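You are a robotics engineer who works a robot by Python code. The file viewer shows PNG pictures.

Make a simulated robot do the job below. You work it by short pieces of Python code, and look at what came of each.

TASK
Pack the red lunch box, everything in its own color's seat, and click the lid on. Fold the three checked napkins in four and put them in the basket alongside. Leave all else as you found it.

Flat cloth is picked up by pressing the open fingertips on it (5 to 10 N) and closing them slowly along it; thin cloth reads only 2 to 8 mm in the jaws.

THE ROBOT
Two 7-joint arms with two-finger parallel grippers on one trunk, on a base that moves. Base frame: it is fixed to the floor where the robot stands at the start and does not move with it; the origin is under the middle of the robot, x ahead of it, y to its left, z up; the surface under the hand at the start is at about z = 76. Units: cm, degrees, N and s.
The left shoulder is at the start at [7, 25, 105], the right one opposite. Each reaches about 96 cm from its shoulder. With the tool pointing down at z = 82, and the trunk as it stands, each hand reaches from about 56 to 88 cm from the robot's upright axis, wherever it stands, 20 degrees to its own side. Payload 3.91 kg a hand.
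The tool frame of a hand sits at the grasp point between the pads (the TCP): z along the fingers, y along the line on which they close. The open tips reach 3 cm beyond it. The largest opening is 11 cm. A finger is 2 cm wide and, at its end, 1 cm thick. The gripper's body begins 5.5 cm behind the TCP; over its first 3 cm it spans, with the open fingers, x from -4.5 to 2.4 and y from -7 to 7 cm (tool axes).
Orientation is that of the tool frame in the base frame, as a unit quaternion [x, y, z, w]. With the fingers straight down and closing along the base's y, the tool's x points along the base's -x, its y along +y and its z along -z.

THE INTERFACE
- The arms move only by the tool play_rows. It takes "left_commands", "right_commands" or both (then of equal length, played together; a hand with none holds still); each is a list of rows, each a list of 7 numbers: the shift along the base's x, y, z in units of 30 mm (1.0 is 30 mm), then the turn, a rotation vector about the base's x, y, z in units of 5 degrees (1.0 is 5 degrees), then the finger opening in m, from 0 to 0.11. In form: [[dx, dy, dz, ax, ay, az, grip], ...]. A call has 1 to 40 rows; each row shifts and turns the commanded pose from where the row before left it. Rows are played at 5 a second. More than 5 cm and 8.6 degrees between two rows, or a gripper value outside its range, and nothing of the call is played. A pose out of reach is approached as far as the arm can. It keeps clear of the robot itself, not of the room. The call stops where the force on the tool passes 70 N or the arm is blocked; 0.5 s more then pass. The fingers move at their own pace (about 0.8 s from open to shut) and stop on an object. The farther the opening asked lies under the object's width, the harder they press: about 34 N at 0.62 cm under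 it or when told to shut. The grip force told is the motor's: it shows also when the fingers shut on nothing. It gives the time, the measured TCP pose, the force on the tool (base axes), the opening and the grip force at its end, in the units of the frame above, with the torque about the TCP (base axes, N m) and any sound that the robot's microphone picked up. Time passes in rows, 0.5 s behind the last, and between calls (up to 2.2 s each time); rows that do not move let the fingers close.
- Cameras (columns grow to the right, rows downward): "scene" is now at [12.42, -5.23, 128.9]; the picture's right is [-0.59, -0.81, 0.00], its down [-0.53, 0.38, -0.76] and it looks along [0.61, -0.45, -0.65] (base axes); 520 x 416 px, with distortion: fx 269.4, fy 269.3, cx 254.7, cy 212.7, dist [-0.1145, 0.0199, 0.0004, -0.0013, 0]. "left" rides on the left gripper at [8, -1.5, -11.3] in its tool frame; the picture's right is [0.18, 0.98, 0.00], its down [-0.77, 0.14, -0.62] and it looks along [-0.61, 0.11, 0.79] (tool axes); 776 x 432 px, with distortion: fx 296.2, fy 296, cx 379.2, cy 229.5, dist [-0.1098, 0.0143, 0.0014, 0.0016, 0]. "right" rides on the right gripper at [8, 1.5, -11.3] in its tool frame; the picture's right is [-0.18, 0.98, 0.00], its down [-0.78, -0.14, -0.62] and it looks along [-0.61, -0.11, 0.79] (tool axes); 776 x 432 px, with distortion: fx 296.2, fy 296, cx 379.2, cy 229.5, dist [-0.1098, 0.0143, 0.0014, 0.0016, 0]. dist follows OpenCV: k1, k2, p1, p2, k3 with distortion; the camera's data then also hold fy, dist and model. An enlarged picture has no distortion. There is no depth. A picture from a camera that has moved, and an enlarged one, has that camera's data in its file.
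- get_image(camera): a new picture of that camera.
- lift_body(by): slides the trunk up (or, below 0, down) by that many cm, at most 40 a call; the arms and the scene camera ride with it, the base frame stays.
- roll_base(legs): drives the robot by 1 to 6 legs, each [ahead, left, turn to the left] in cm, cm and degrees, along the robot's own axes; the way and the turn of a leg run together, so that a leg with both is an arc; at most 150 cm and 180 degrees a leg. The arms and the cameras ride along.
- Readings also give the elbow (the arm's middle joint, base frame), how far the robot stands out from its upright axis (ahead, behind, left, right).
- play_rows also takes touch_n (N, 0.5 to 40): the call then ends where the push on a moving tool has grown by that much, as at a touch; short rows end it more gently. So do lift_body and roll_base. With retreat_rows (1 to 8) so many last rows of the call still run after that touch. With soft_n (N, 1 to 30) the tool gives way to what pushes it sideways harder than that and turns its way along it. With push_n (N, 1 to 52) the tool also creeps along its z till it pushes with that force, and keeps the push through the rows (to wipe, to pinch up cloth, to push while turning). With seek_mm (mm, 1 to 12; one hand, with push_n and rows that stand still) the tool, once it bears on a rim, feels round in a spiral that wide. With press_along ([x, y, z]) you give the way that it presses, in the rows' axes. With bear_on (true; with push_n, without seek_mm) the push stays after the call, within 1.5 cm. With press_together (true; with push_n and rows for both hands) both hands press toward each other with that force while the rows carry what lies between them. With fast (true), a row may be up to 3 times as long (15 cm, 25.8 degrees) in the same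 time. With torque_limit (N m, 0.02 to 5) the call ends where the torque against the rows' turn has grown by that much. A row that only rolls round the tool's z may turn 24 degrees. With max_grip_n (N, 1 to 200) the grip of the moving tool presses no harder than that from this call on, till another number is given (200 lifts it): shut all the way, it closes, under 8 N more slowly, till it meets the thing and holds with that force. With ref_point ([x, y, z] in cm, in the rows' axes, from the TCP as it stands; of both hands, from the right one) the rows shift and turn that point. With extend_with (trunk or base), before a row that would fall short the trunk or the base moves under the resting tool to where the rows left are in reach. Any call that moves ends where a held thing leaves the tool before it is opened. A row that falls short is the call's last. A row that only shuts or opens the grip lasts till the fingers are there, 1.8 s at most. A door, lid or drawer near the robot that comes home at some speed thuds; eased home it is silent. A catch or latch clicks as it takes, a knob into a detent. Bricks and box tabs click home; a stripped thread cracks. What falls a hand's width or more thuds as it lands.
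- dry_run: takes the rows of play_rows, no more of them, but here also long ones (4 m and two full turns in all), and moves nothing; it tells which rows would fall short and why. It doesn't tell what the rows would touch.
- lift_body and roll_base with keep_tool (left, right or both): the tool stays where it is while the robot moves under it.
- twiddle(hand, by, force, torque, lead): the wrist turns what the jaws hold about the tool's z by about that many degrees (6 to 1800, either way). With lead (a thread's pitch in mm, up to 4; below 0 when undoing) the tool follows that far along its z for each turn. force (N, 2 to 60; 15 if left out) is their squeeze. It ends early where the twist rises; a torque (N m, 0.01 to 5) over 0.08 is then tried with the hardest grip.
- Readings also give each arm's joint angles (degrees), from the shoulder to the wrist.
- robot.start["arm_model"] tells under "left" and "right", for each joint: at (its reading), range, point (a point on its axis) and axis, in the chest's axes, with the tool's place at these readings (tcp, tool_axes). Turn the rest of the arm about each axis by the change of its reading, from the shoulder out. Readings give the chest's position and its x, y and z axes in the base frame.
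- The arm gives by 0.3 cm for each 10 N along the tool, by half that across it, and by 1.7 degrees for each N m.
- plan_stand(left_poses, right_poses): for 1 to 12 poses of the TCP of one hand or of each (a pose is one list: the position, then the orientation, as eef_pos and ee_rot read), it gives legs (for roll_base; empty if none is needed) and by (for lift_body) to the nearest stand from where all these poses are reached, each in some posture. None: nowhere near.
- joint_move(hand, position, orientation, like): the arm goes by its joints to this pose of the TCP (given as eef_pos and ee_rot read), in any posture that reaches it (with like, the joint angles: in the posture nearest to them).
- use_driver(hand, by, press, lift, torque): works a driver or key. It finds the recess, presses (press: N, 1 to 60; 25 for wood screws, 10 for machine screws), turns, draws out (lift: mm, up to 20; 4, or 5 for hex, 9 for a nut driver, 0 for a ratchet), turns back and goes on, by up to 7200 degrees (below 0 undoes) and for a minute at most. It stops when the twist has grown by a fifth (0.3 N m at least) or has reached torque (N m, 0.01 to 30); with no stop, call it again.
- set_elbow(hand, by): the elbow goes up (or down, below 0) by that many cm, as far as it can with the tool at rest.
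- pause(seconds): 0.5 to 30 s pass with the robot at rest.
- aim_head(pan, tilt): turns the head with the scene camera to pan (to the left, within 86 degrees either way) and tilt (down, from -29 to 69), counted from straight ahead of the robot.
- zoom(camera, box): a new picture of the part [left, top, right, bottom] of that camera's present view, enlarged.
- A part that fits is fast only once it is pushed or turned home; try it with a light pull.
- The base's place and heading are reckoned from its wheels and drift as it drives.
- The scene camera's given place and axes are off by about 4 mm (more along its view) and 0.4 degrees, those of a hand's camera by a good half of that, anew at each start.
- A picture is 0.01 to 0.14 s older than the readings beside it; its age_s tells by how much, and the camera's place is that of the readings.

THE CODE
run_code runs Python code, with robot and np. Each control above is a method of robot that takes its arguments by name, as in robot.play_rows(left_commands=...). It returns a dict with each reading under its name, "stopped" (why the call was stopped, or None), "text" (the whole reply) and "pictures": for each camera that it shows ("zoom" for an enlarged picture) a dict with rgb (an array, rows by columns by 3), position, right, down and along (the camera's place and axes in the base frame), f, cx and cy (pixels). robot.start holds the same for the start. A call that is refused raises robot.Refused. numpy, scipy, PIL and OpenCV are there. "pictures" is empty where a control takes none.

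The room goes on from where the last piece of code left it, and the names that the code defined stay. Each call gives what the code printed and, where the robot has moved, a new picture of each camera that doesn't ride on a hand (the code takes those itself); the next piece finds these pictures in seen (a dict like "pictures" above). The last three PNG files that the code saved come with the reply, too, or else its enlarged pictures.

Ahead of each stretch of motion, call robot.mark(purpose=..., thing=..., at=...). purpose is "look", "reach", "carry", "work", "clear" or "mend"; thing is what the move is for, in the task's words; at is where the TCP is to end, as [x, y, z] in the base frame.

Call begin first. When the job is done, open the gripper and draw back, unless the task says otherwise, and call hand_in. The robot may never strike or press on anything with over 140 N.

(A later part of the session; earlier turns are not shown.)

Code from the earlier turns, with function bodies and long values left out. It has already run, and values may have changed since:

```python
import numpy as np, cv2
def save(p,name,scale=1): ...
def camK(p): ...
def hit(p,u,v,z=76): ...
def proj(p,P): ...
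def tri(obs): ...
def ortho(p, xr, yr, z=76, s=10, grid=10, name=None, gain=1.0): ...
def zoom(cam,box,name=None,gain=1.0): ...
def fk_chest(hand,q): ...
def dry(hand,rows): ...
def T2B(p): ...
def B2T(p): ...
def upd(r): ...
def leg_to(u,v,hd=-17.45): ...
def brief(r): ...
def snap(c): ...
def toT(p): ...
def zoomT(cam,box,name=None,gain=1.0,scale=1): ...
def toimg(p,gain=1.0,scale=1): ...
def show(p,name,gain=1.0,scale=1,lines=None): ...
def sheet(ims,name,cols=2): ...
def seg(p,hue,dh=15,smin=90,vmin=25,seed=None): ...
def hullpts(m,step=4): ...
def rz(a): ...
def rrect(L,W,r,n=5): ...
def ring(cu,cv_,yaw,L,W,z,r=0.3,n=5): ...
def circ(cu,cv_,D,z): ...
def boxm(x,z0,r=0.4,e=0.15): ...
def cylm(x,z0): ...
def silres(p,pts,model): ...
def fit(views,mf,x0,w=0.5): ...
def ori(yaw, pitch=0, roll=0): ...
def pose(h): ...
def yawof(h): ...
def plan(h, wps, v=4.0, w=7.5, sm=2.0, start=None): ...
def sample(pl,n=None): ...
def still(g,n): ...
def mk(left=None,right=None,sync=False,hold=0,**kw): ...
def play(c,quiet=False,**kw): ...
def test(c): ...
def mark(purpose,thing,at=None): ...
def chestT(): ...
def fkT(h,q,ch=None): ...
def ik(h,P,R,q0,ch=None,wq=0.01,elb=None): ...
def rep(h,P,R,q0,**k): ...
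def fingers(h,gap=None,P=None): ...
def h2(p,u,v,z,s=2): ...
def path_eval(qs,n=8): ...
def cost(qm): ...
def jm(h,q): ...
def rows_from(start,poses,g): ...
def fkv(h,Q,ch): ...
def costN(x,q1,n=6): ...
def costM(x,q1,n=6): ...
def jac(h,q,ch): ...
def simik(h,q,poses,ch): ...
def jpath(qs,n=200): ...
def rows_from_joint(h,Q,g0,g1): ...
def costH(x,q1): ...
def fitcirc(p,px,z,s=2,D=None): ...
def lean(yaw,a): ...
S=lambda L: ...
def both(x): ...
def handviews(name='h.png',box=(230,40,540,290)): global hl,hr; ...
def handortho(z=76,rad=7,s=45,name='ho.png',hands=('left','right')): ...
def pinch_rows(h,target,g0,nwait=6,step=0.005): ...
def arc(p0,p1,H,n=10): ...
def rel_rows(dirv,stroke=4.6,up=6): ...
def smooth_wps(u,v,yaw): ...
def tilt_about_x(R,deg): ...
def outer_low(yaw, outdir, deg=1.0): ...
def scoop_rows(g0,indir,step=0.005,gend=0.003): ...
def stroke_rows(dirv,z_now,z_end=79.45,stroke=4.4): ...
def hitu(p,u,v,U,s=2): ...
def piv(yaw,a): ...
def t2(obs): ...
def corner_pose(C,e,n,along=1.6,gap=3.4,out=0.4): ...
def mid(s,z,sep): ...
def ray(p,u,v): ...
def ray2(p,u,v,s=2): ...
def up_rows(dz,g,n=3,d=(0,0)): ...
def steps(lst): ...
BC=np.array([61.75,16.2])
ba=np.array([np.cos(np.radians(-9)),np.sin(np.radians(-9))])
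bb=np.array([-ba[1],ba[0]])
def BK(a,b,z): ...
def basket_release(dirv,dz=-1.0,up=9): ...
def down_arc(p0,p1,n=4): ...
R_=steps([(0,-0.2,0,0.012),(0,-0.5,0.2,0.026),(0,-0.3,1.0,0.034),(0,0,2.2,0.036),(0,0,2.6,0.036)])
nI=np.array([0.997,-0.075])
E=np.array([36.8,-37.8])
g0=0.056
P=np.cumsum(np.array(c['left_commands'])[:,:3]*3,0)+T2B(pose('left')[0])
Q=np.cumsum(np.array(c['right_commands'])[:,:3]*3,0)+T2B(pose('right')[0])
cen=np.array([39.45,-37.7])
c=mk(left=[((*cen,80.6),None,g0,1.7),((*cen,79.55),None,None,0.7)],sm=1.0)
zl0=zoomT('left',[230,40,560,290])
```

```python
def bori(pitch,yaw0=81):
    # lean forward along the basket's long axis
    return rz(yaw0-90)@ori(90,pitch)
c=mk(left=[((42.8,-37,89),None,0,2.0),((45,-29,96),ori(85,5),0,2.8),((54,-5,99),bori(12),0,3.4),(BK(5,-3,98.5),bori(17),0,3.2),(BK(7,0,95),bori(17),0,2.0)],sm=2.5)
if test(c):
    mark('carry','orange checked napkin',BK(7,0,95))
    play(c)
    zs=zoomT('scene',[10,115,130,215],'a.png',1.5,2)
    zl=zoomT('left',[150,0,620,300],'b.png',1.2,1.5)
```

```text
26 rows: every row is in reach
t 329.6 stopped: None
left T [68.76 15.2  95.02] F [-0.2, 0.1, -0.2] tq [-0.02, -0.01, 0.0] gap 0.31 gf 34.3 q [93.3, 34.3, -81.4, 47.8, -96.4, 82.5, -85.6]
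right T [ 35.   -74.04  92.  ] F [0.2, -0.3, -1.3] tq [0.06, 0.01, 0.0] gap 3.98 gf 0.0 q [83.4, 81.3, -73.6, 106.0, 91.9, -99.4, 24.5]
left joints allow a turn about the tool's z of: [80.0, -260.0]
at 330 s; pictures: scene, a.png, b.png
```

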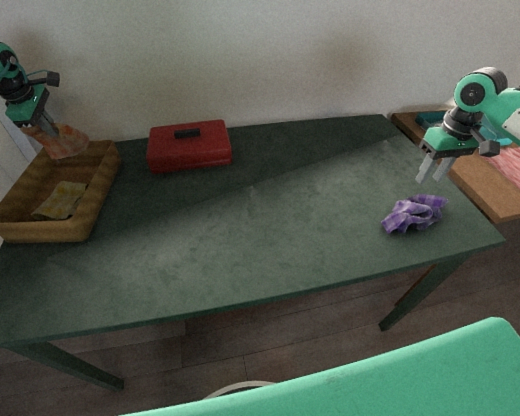

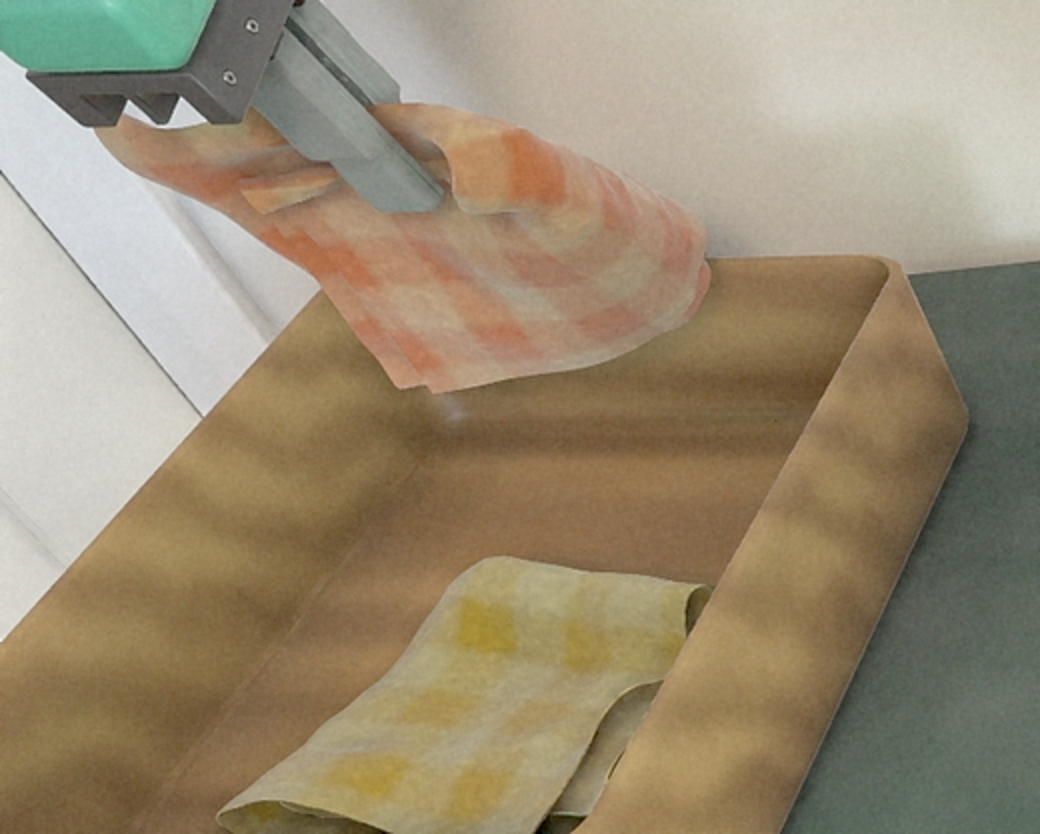

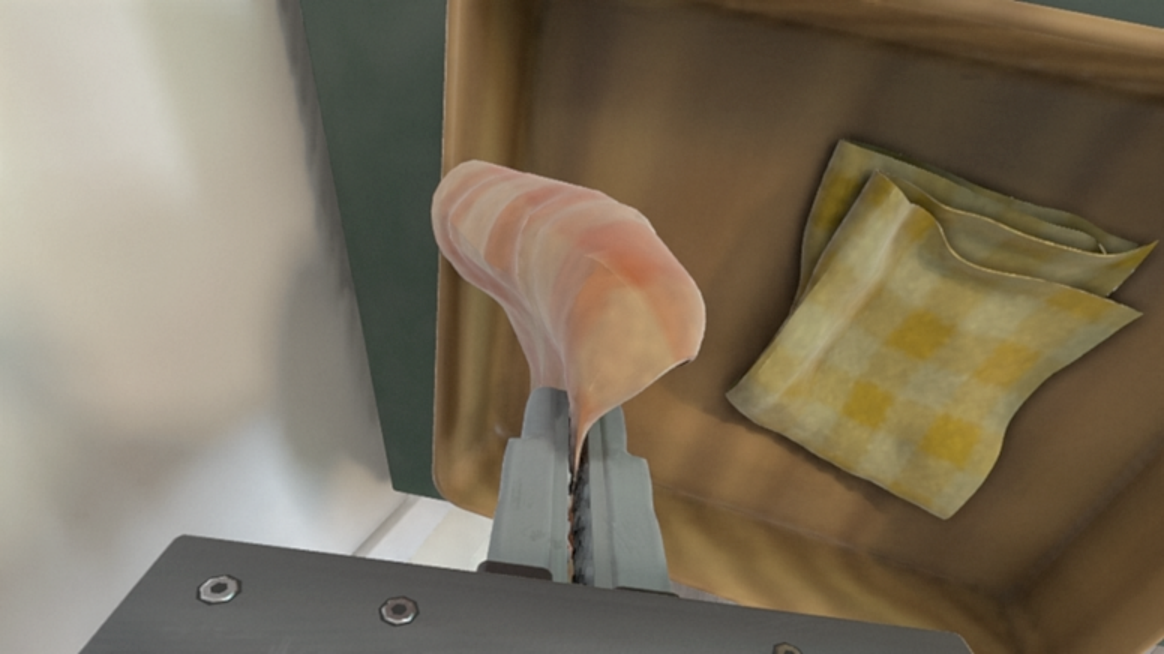

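```python
def toBK(P): d=np.array(P[:2])-BC; return np.round([d@ba,d@bb,P[2]],1)
X,e=t2([(zs,709,265,2),(zl,434,205,1.5)]); print(X,e,toBK(X))
for nm,px in dict(lowleft=(435,392),lowleft2=(400,388)).items():
    o,dd=ray2(zs,*px); print(nm,[toBK(o+dd*(z-o[2])/dd[2]) for z in (86,85,84,83)])
pl_=toT(snap('left'))
print('far rim',[toBK(h2(zl,*px,84,1.5)) for px in [(447,20),(438,330),(434,470)]])
print('far floor',[toBK(h2(zl,*px,76.5,1.5)) for px in [(535,20),(530,150),(497,430)]])
print('yellow',[toBK(h2(zl,*px,77.5,1.5)) for px in [(840,141),(727,396),(945,519),(1141,314)]])
```

```text
[78.22 10.96 83.13] [0.21 0.21] [17.1 -2.6 83.1]
lowleft [array([ 4.5,  1.3, 86. ]), array([ 5.9,  2.5, 85. ]), array([ 7.3,  3.7, 84. ]), array([ 8.7,  5. , 83. ])]
lowleft2 [array([ 4.8,  2.7, 86. ]), array([ 6.2,  3.9, 85. ]), array([ 7.6,  5.2, 84. ]), array([ 9.1,  6.4, 83. ])]
far rim [array([16.5, -8.6, 84. ]), array([16.4,  2. , 84. ]), array([16.4,  9.6, 84. ])]
far floor [array([16.2, -9.4, 76.5]), array([15.7, -4.7, 76.5]), array([15.8, 10.8, 76.5])]
yellow [array([ 2.5, -7.7, 77.5]), array([ 3. ,  3.8, 77.5]), array([-10. ,   6.9,  77.5]), array([-11.3,  -4.5,  77.5])]
at 330 s; pictures: none, as the robot has not moved
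```

```python
c=mk(left=[(BK(6.6,0,91),bori(18),0,2.0),(BK(6.8,0,88),bori(21),0,1.6),(BK(6.0,0,85),bori(24),0,1.5),(BK(5.0,0,82.5),bori(24),0,1.4),(BK(4.5,0,81.2),bori(22),0,1.2)],sm=1.5)
if test(c):
    mark('carry','orange checked napkin',BK(4.5,0,81.2))
    play(c)
    zs=zoomT('scene',[10,115,130,215],'a.png',1.5,2)
    zl=zoomT('left',[150,0,620,300],'b.png',1.2,1.5)
```

```text
11 rows: every row is in reach
t 332.5 stopped: None
left T [66.14 15.45 81.21] F [-0.2, 0.2, 0.3] tq [-0.02, 0.01, 0.0] gap 0.31 gf 34.1 q [81.6, 42.6, -84.2, 62.8, -100.2, 65.2, -77.7]
right T [ 35.   -74.04  92.  ] F [-0.1, -0.5, -1.4] tq [0.08, -0.03, 0.0] gap 3.98 gf 0.1 q [83.3, 81.3, -73.7, 106.0, 91.9, -99.3, 24.5]
left joints allow a turn about the tool's z of: [90.0, -250.0]
at 332 s; pictures: scene, a.png, b.png
```

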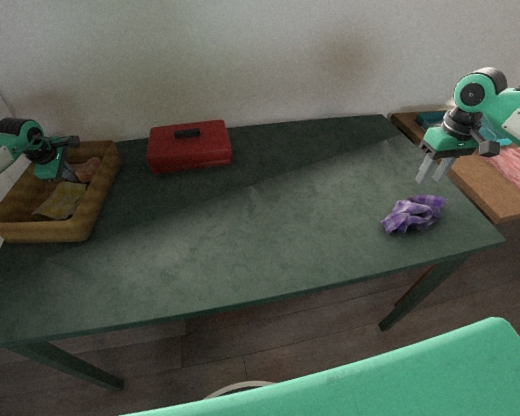

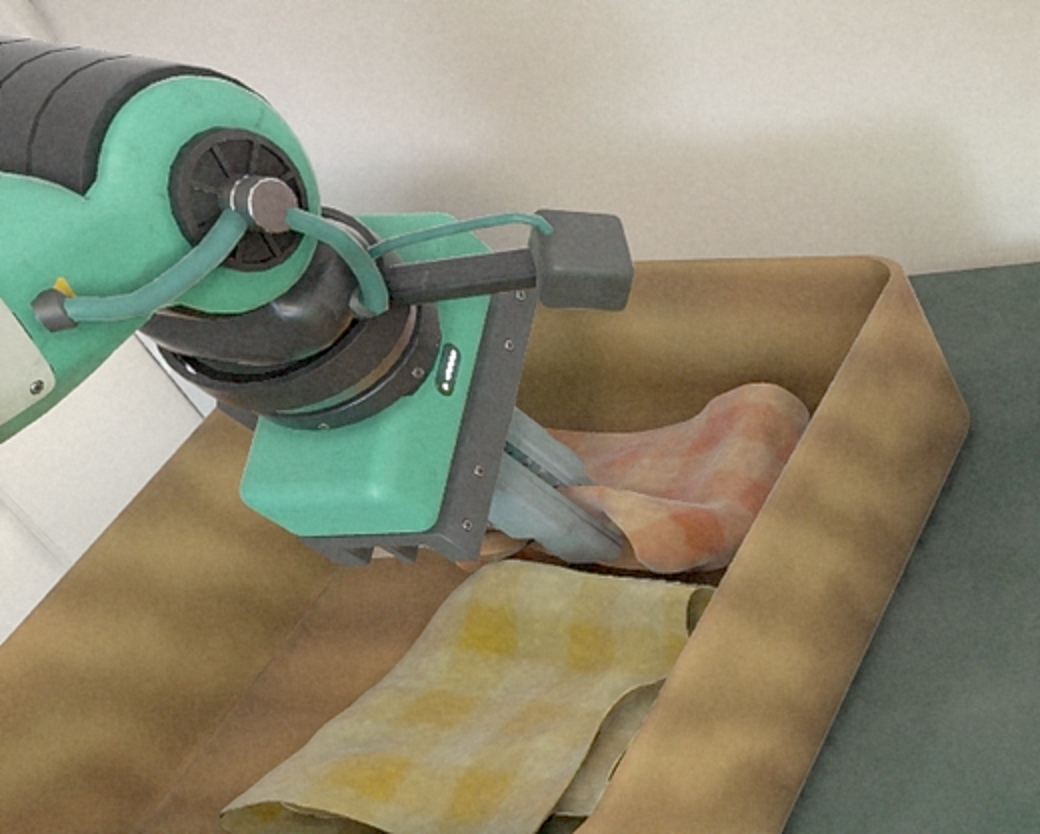

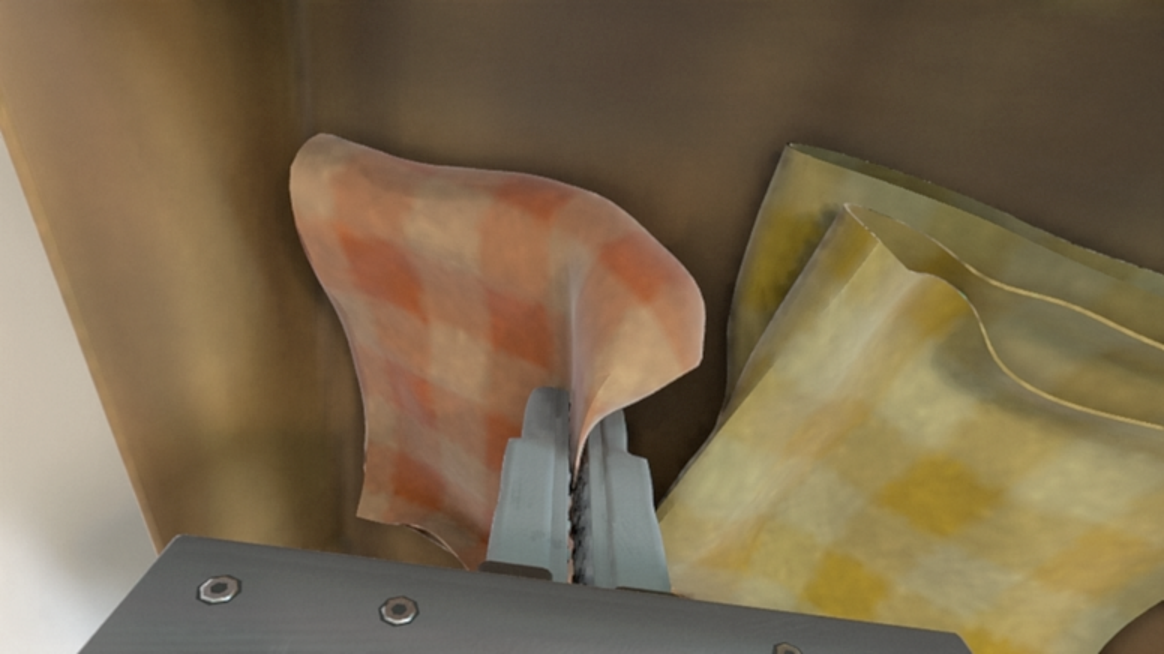

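```python
mark('clear','orange checked napkin',BK(0.5,0,90))
c=mk(left=[(BK(4.5,0,81.4),bori(22),0.014,0.4),(BK(4.1,0,82.0),bori(20),0.024,0.8),(BK(3.3,0,82.5),bori(15),0.03,1.0),(BK(2.2,0,82.7),bori(10),0.03,1.1),(BK(0.6,0,82.8),bori(6),0.03,1.1),(BK(0.5,0,90),bori(6),0.034,2.6)],sm=1.0)
if test(c):
    play(c)
    zs=zoomT('scene',[10,135,130,235],'a.png',1.5,2)
    zl=zoomT('left',[130,0,600,300],'b.png',1.2,1.5)
    ortho(toT(snap('left')),(46,82),(4,30),z=77.8,s=24,grid=2,gain=1.4,name='c.png');
```

```text
9 rows: every row is in reach
t 334.8 stopped: None
left T [62.23 16.14 90.05] F [-0.1, 0.1, -0.1] tq [-0.02, -0.01, 0.0] gap 3.51 gf 0.1 q [90.6, 40.8, -84.5, 59.3, -93.4, 89.4, -80.6]
right T [ 35.   -74.04  92.  ] F [-0.1, -0.4, -1.2] tq [0.06, -0.02, 0.0] gap 3.98 gf 0.1 q [83.3, 81.3, -73.7, 106.0, 91.9, -99.3, 24.5]
left joints allow a turn about the tool's z of: [90.0, -250.0]
at 335 s; pictures: scene, a.png, b.png, c.png
```

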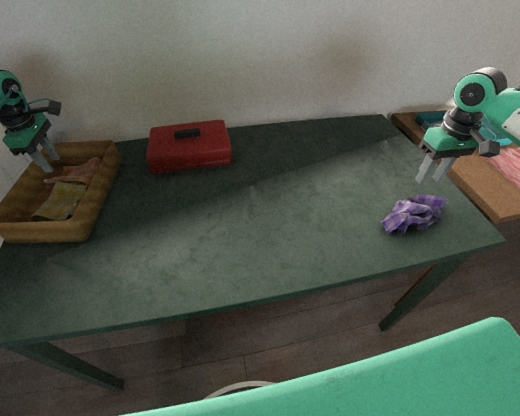

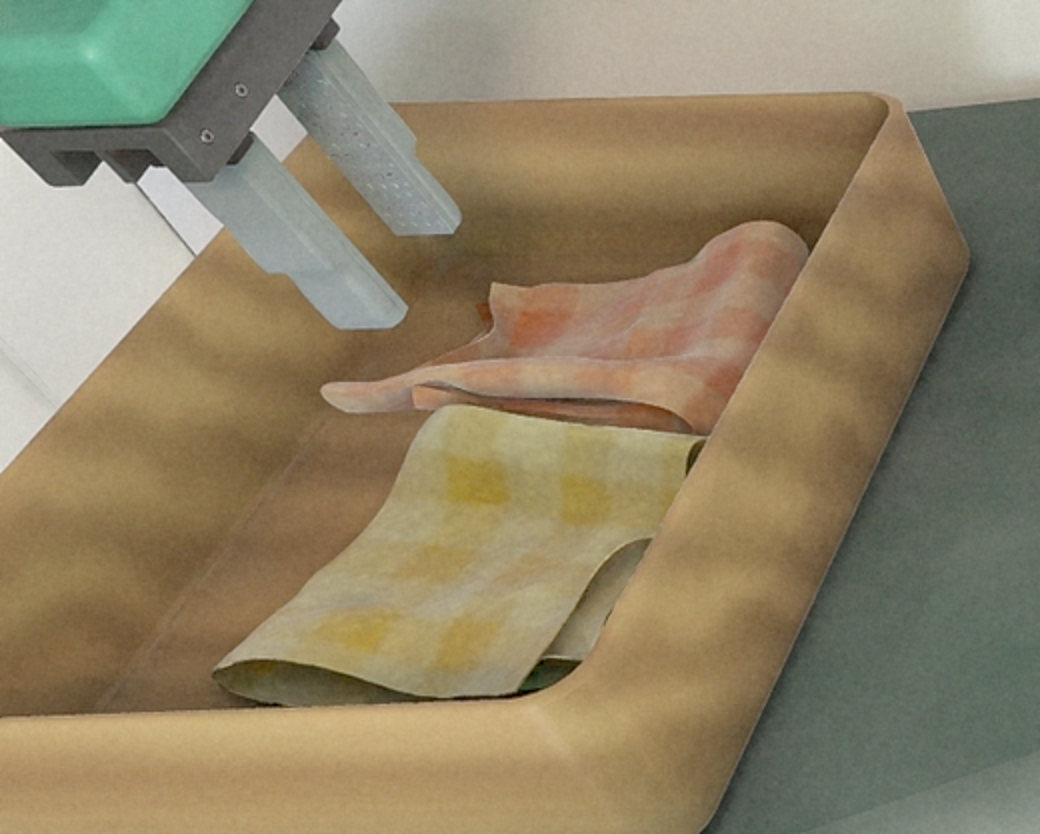

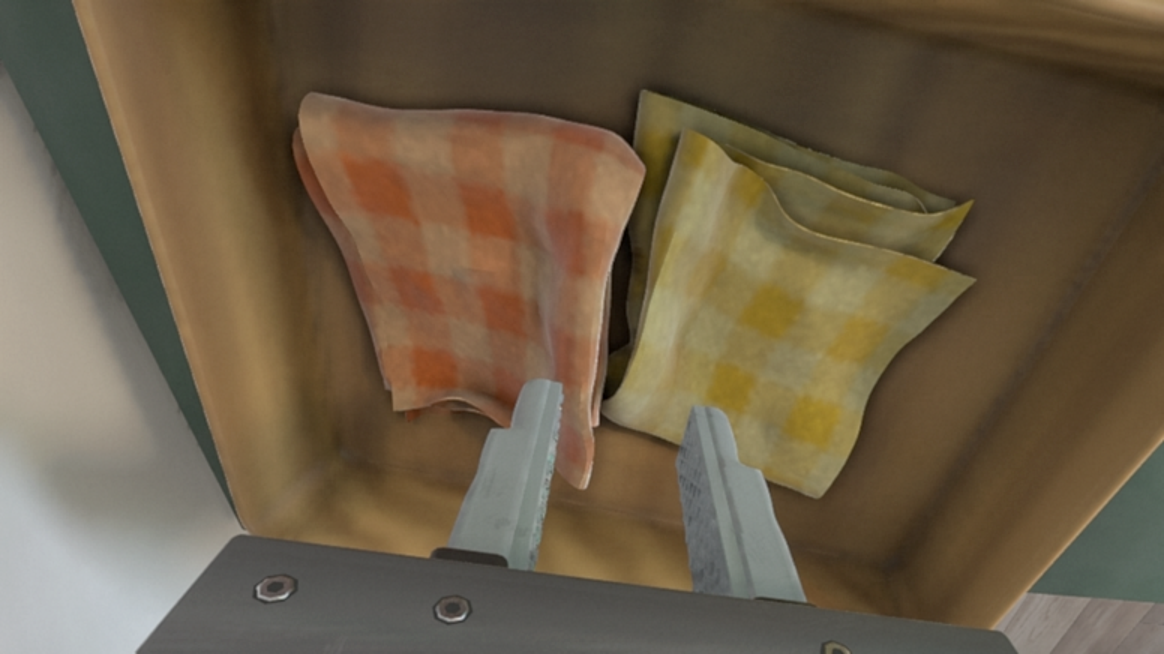

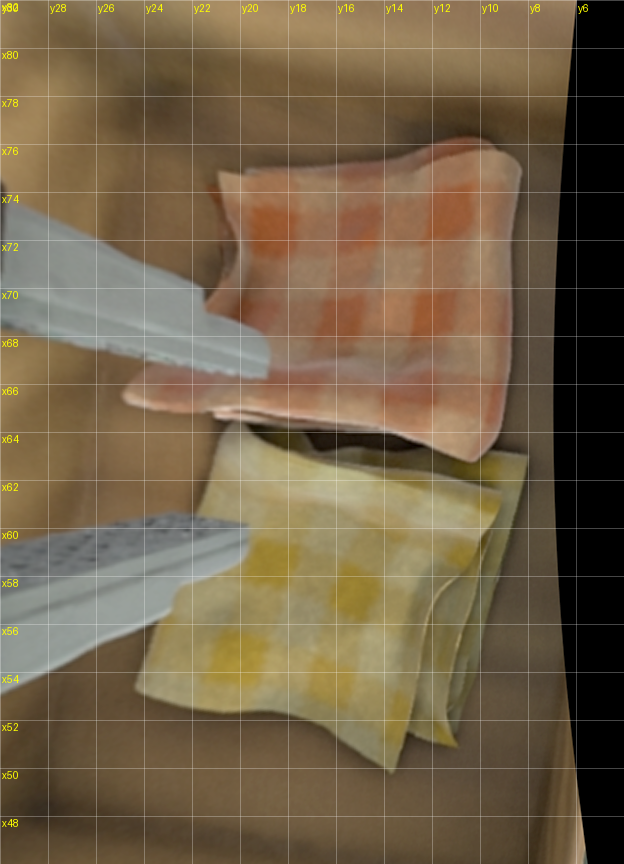

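```python
for nm,a_,b_ in [('ear top',(324,388),(586,488)),('lower ear',(413,388),(596,427)),('top far corner',(492,284),(395,411)),('spine far',(770,221),(318,94)),('yellow fold corner',(445,406),(603,408)),('yellow spine near',(214,672),(817,498))]:
    X,e=t2([(zs,*a_,2),(zl,*b_,1.5)]); print(nm,toBK(X),e)
zoomT('scene',[40,155,105,205],'a.png',1.6,2);
zoomT('left',[230,100,420,210],'b.png',1.4,1.5);
```

```text
ear top [ 1.9  6.7 81. ] [0.02 0.02]
lower ear [ 1.9  3.6 80.9] [0.03 0.03]
top far corner [12.   6.7 78. ] [0.1 0.1]
spine far [12.1 -5.8 80.8] [0.26 0.26]
yellow fold corner [ 1.8  3.  80.1] [0.06 0.06]
yellow spine near [-9.4  6.5 78.2] [0.01 0.01]
at 335 s; pictures: a.png, b.png
```

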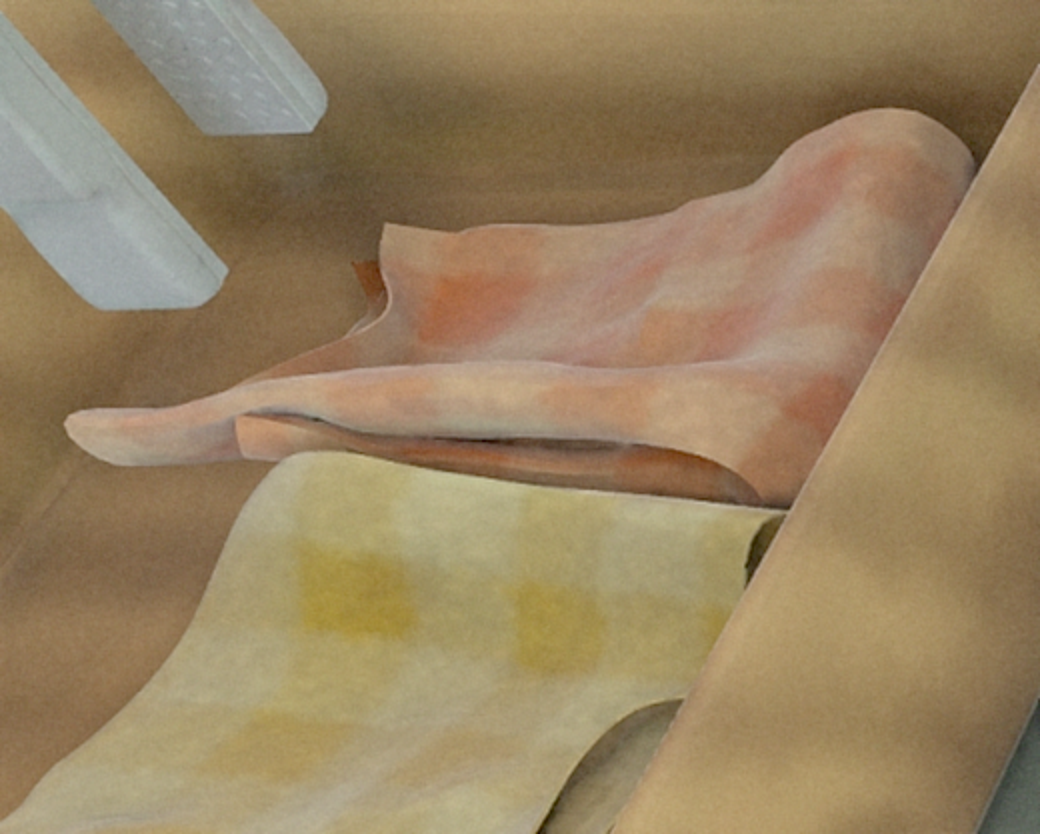

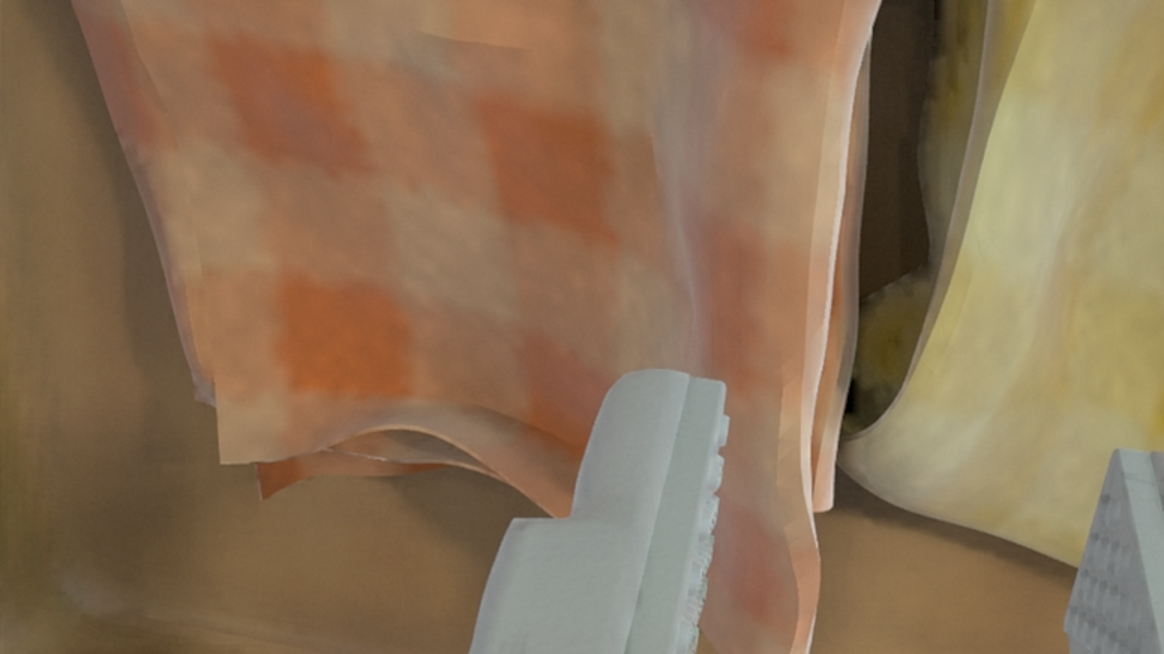

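```python
mark('work','orange checked napkin',BK(3.6,0.3,80))
c=mk(left=[(BK(2.9,0.3,85.6),bori(3),0.0,2.2),(BK(3.1,0.3,82.5),bori(2),0,1.3),(BK(3.9,0.3,80.4),bori(2),0,0.9)],sm=1.5)
if test(c):
    play(c,quiet=True)
    play({'left_commands':still(0,4)},push_n=6)
    zs=zoomT('scene',[10,135,130,235],'a.png',1.5,2)
    zl=zoomT('left',[130,0,600,300],'b.png',1.2,1.5)
```

```text
9 rows: every row is in reach
t 338.2 stopped: None
left T [65.64 15.91 79.93] F [0.8, 0.4, 3.2] tq [-0.04, -0.02, 0.01] gap 0.0 gf 26.6 q [83.8, 31.0, -86.1, 41.3, -94.3, 84.1, -88.6]
right T [ 34.99 -74.07  91.99] F [0.1, -0.8, -1.2] tq [0.13, 0.01, 0.0] gap 3.98 gf 0.0 q [83.3, 81.3, -73.7, 106.0, 91.9, -99.3, 24.5]
left joints allow a turn about the tool's z of: [80.0, -260.0]
at 338 s; pictures: scene, a.png, b.png
```

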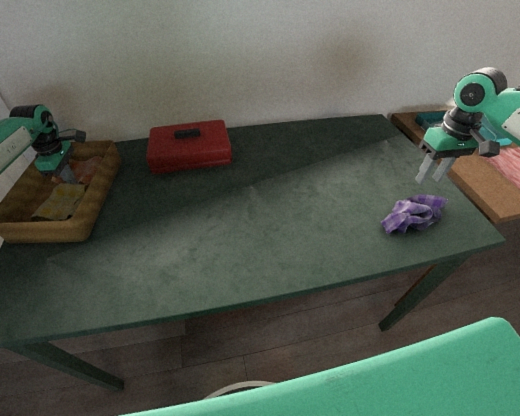

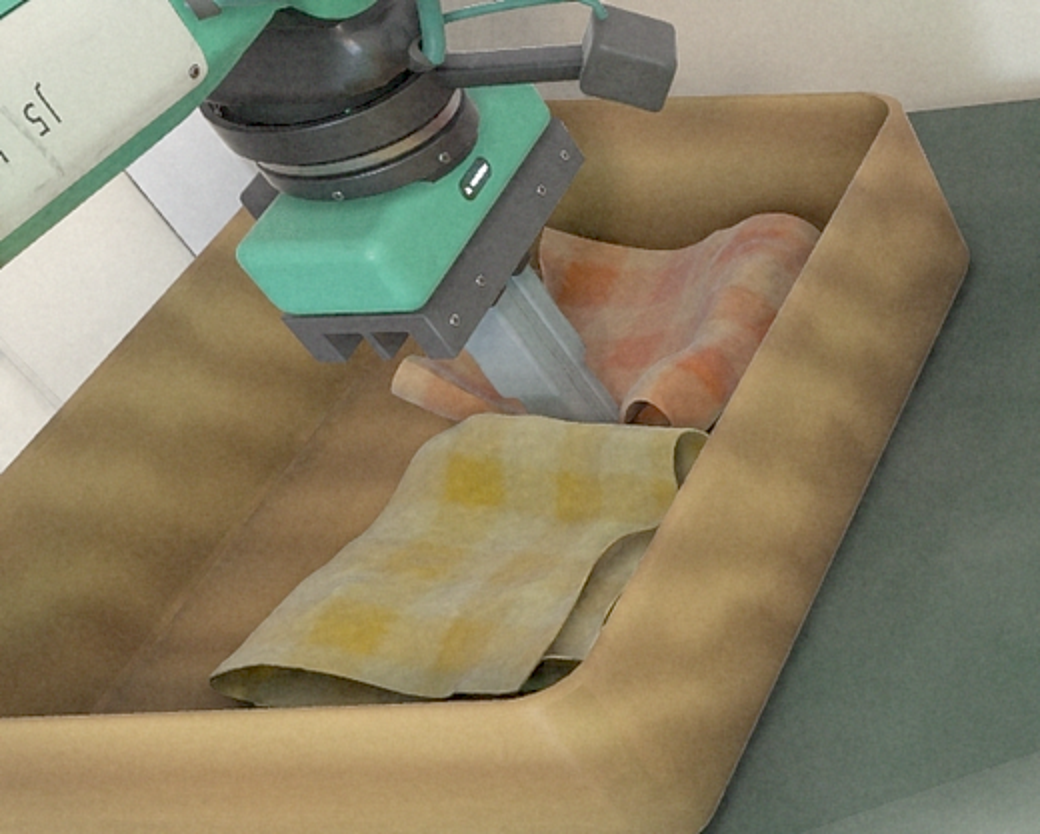

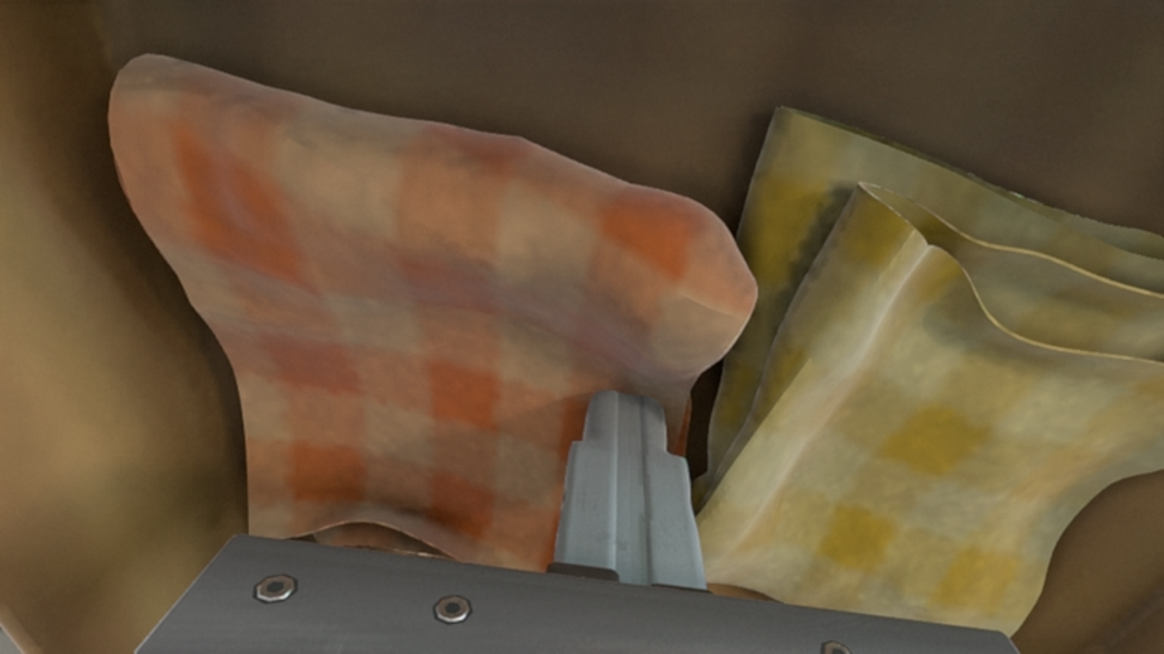

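```python
mark('clear','orange checked napkin',BK(1,0,90))
c=mk(left=[(BK(3.8,0.3,84),None,0.0,1.8),(BK(1,0,90),bori(5),0.0,2.8)],sm=1.5)
play(c,quiet=True)
zs=zoomT('scene',[10,135,130,235],'a.png',1.5,2)
zl=zoomT('left',[130,0,600,300],'b.png',1.2,1.5)
ortho(toT(snap('left')),(46,82),(4,30),z=77.8,s=24,grid=2,gain=1.4,name='c.png');
```

```text
at 340 s; pictures: scene, a.png, b.png, c.png
```

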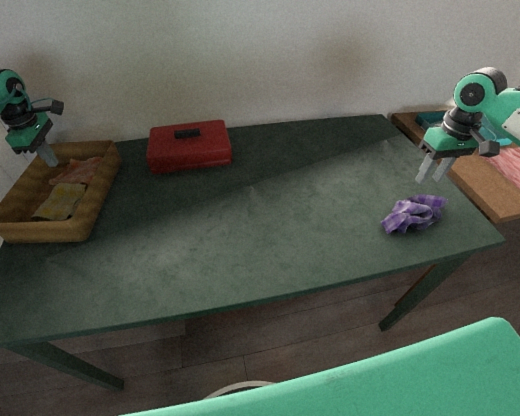

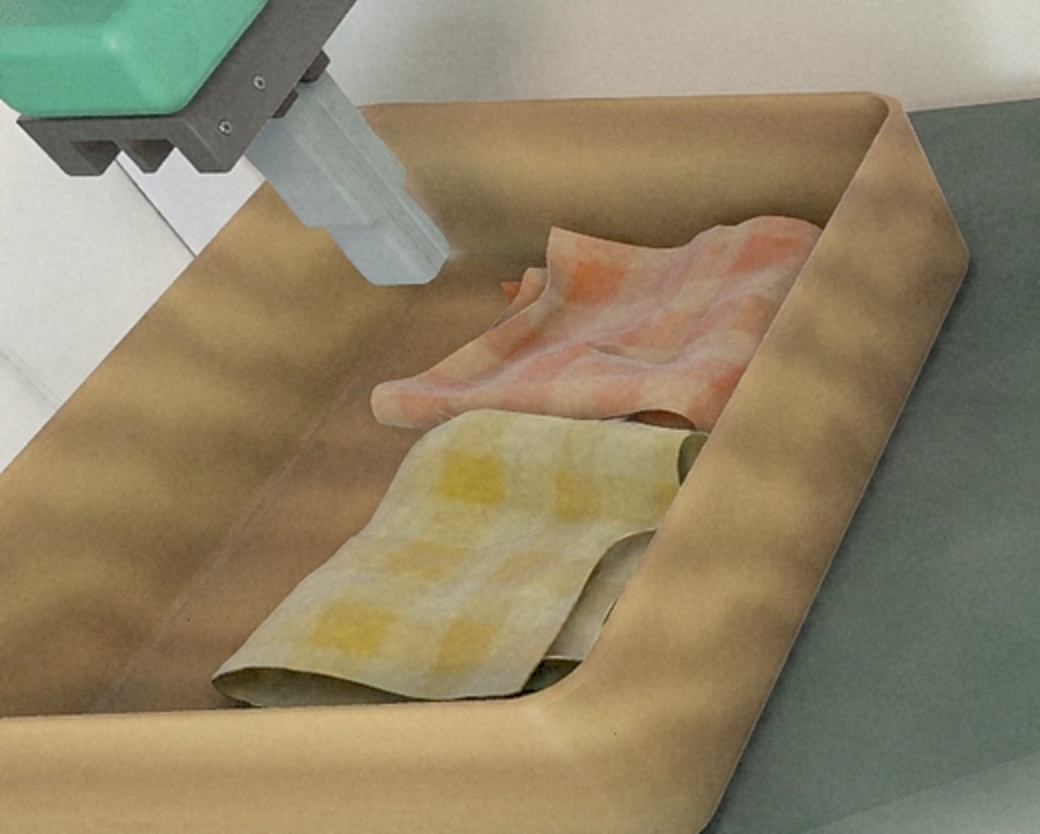

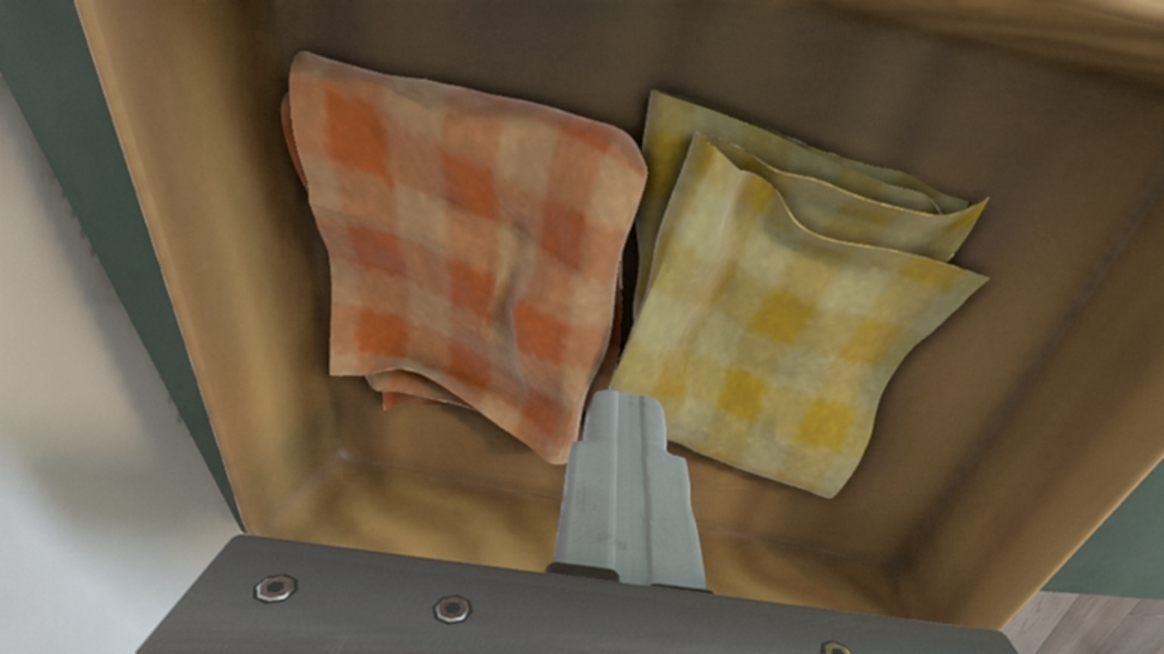

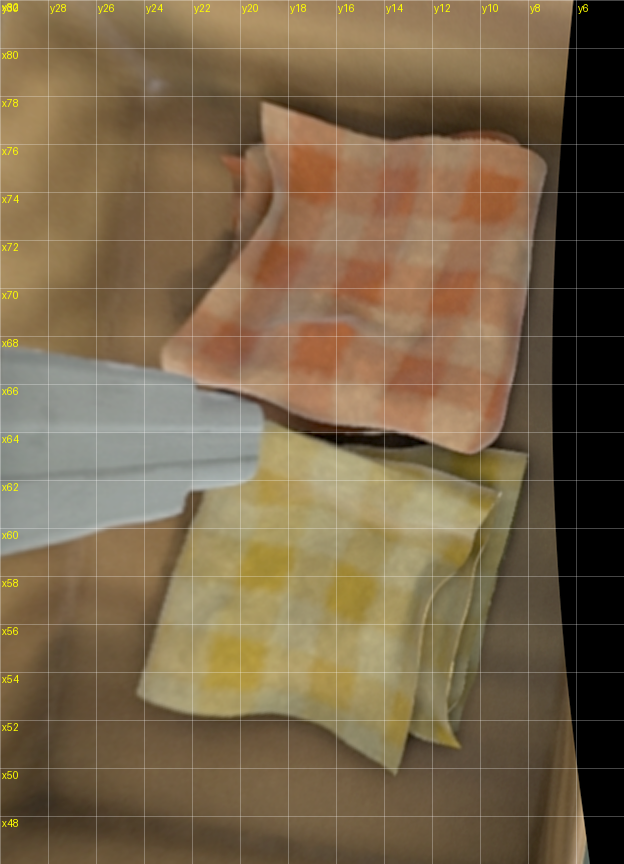

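```python
zp=zoomT('scene',[374,182,454,246],'a.png',1.1,2)
zr1=zoomT('right',[275,45,465,200],'b.png',0.9,2)
zr2=zoomT('right',[370,50,470,160],'c.png',0.8,1.5)
```

```text
at 340 s; pictures: a.png, b.png, c.png
```

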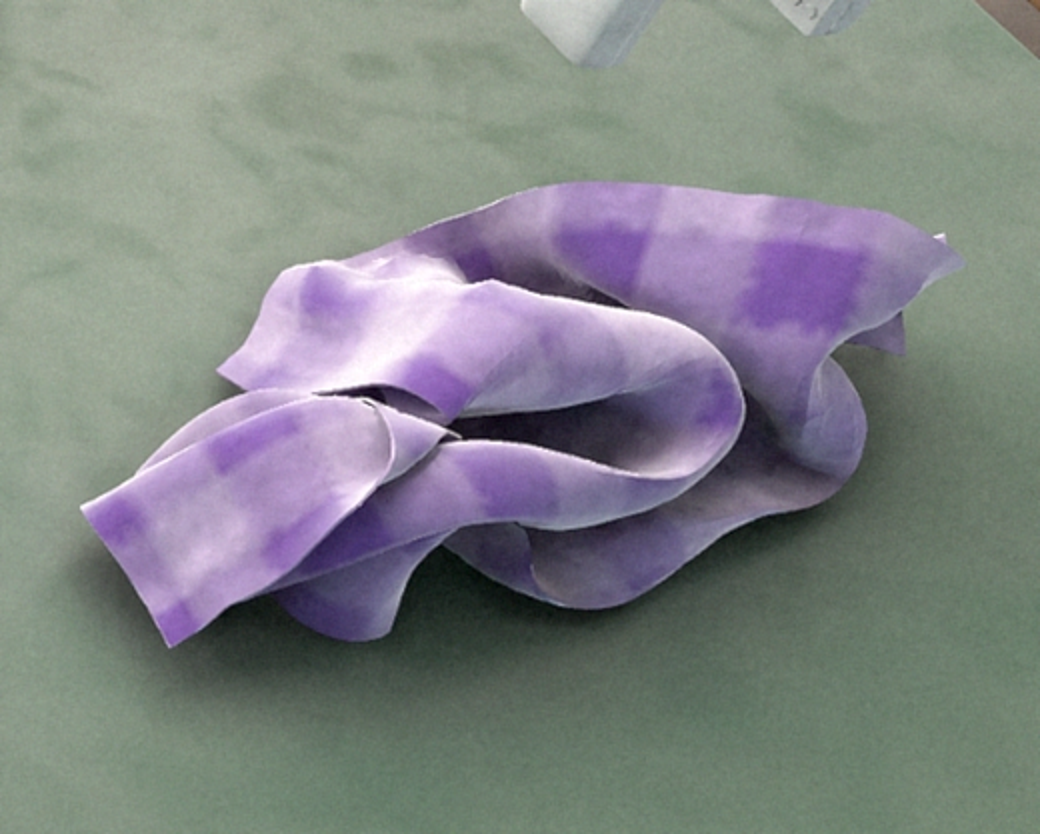

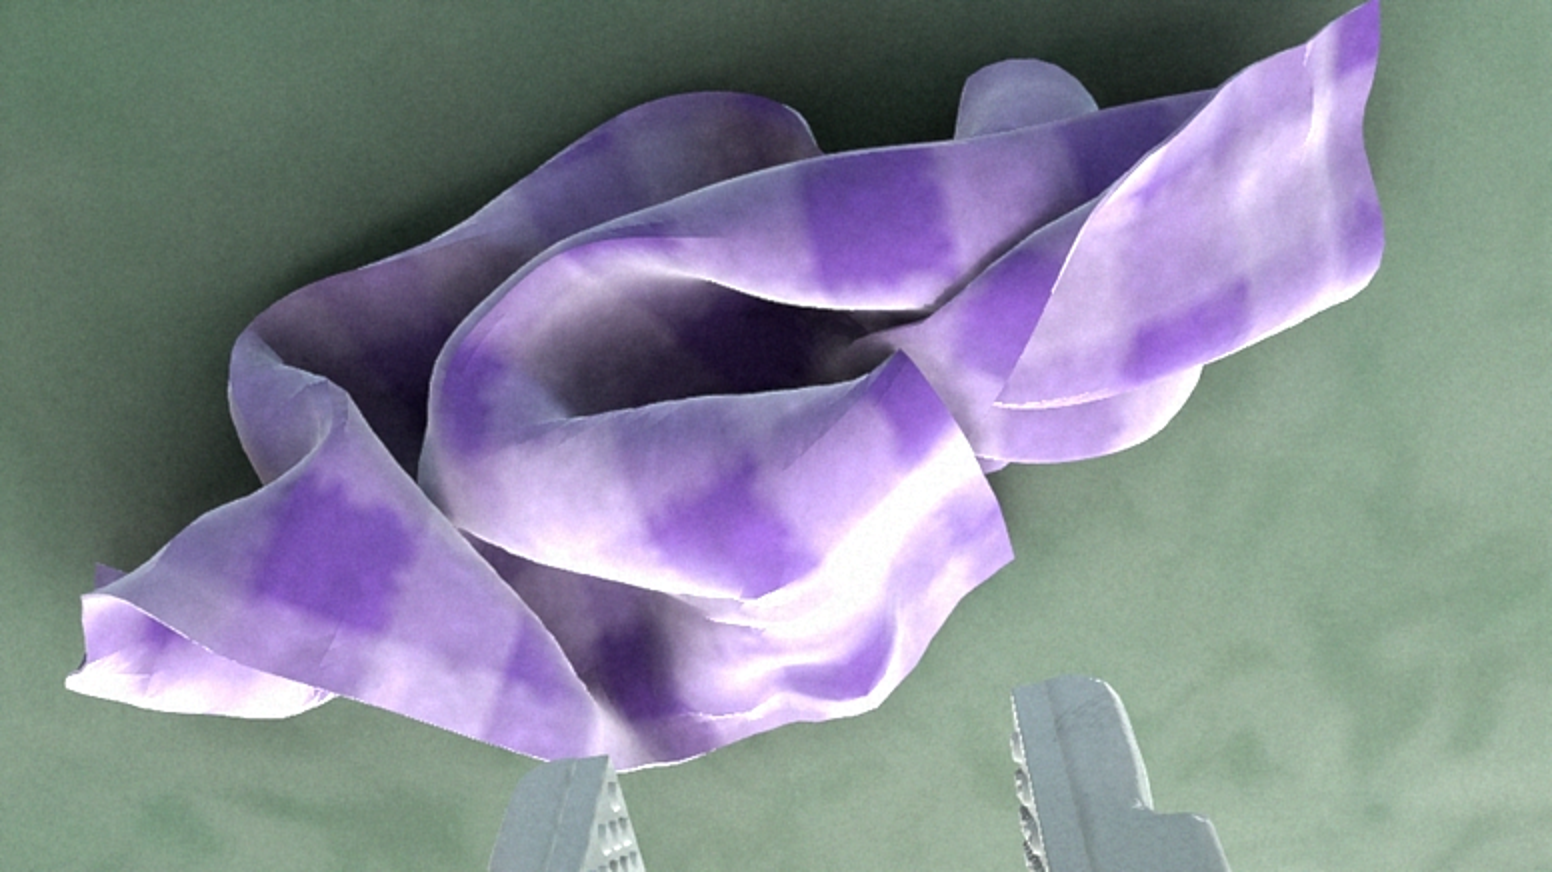

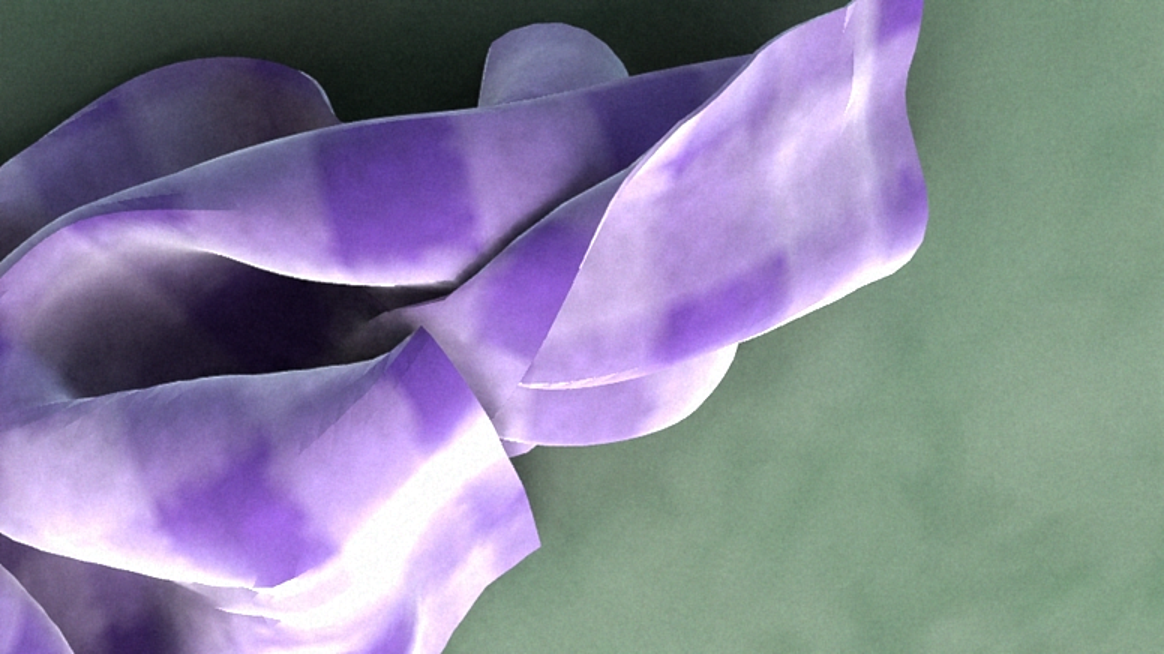

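```python
pts={'A':((171,646),(1378,0)),'A edge1 bend':((81,509),(1375,275)),'A edge2 a':((232,606),(1305,44)),'flap end':((375,402),(997,405)),'B':((218,371),(1013,558)),'B dark':((446,423),(902,350)),'C':((905,355),(97,565)),'Ctop':((964,264),(83,597)),'Ctop2':((943,235),(66,684)),'peak':((492,281),(742,600)),'bend':((281,272),(877,706))}
PP={}
for k,(a_,b_) in pts.items():
    X,e=t2([(zp,*a_,2),(zr1,*b_,2)]); PP[k]=X; print(k,X,e)
ortho(toT(snap('right')),(22,44),(-90,-62),z=78.5,s=36,grid=2,name='a.png',gain=0.9);
```

```text
A [ 30.3  -65.13  76.69] [0. 0.]
A edge1 bend [ 33.98 -65.09  76.87] [0.01 0.01]
A edge2 a [ 30.54 -66.36  77.45] [0.02 0.02]
flap end [ 34.19 -71.33  78.83] [0.11 0.11]
B [ 37.86 -71.15  75.85] [0.05 0.05]
B dark [ 33.28 -72.6   78.71] [0.01 0.01]
C [ 35.33 -87.9   75.18] [0.09 0.09]
Ctop [ 34.53 -86.06  79.43] [0.1 0.1]
Ctop2 [ 36.35 -87.79  78.19] [0.1 0.1]
peak [ 36.55 -75.74  79.1 ] [0.03 0.03]
bend [ 40.15 -74.03  76.21] [0.05 0.05]
at 340 s; pictures: a.png
```

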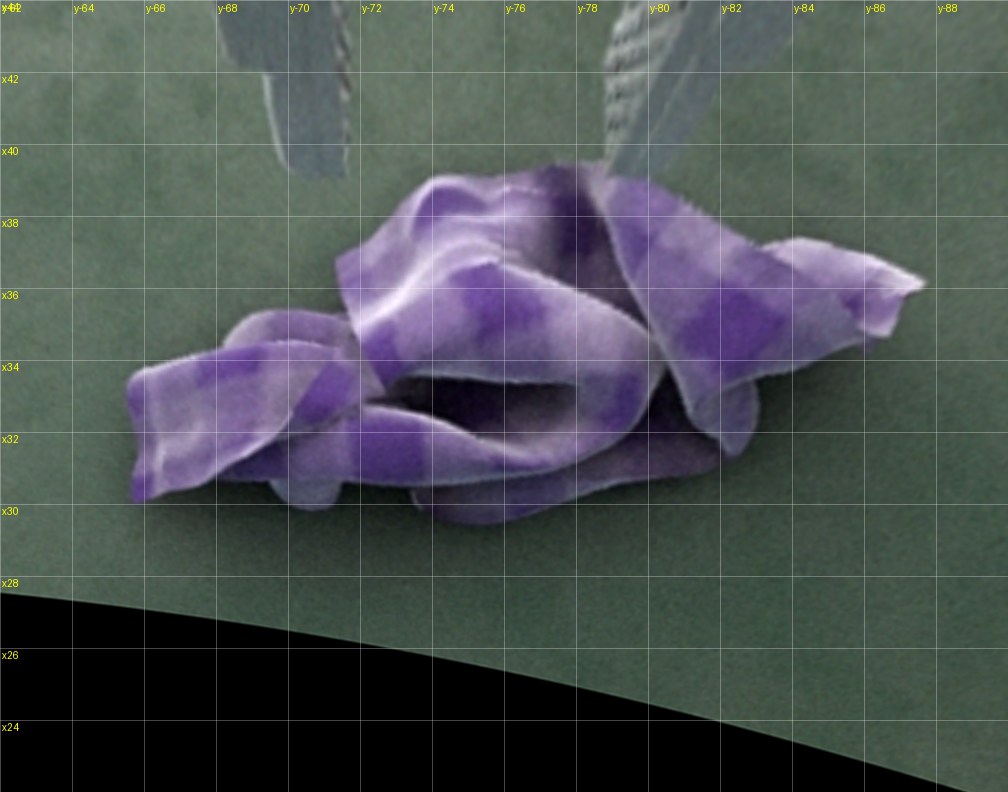

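```python
mark('reach','purple checked napkin',[31.7,-65.8,83])
c=mk(right=[((33,-69,88),0,0.032),((31.7,-65.8,83.2),outer_low(0,(0,1),0.8),0.03,2)],left=[((55,6,92),84,0.02),((42,-8,92),90,0.034)],v=3.4,sync=True)
if test(c):
    play(c,quiet=True)
    zr2=zoomT('right',[290,70,530,270],'a.png',0.85,2)
    ortho(toT(snap('right')),(26,40),(-76,-60),z=77.3,s=55,grid=1,name='b.png',gain=0.85)
    zp2=zoomT('scene',[374,200,414,240],'c.png',1.1,1.6)
```

```text
12 rows: every row is in reach
at 344 s; pictures: scene, a.png, b.png, c.png
```

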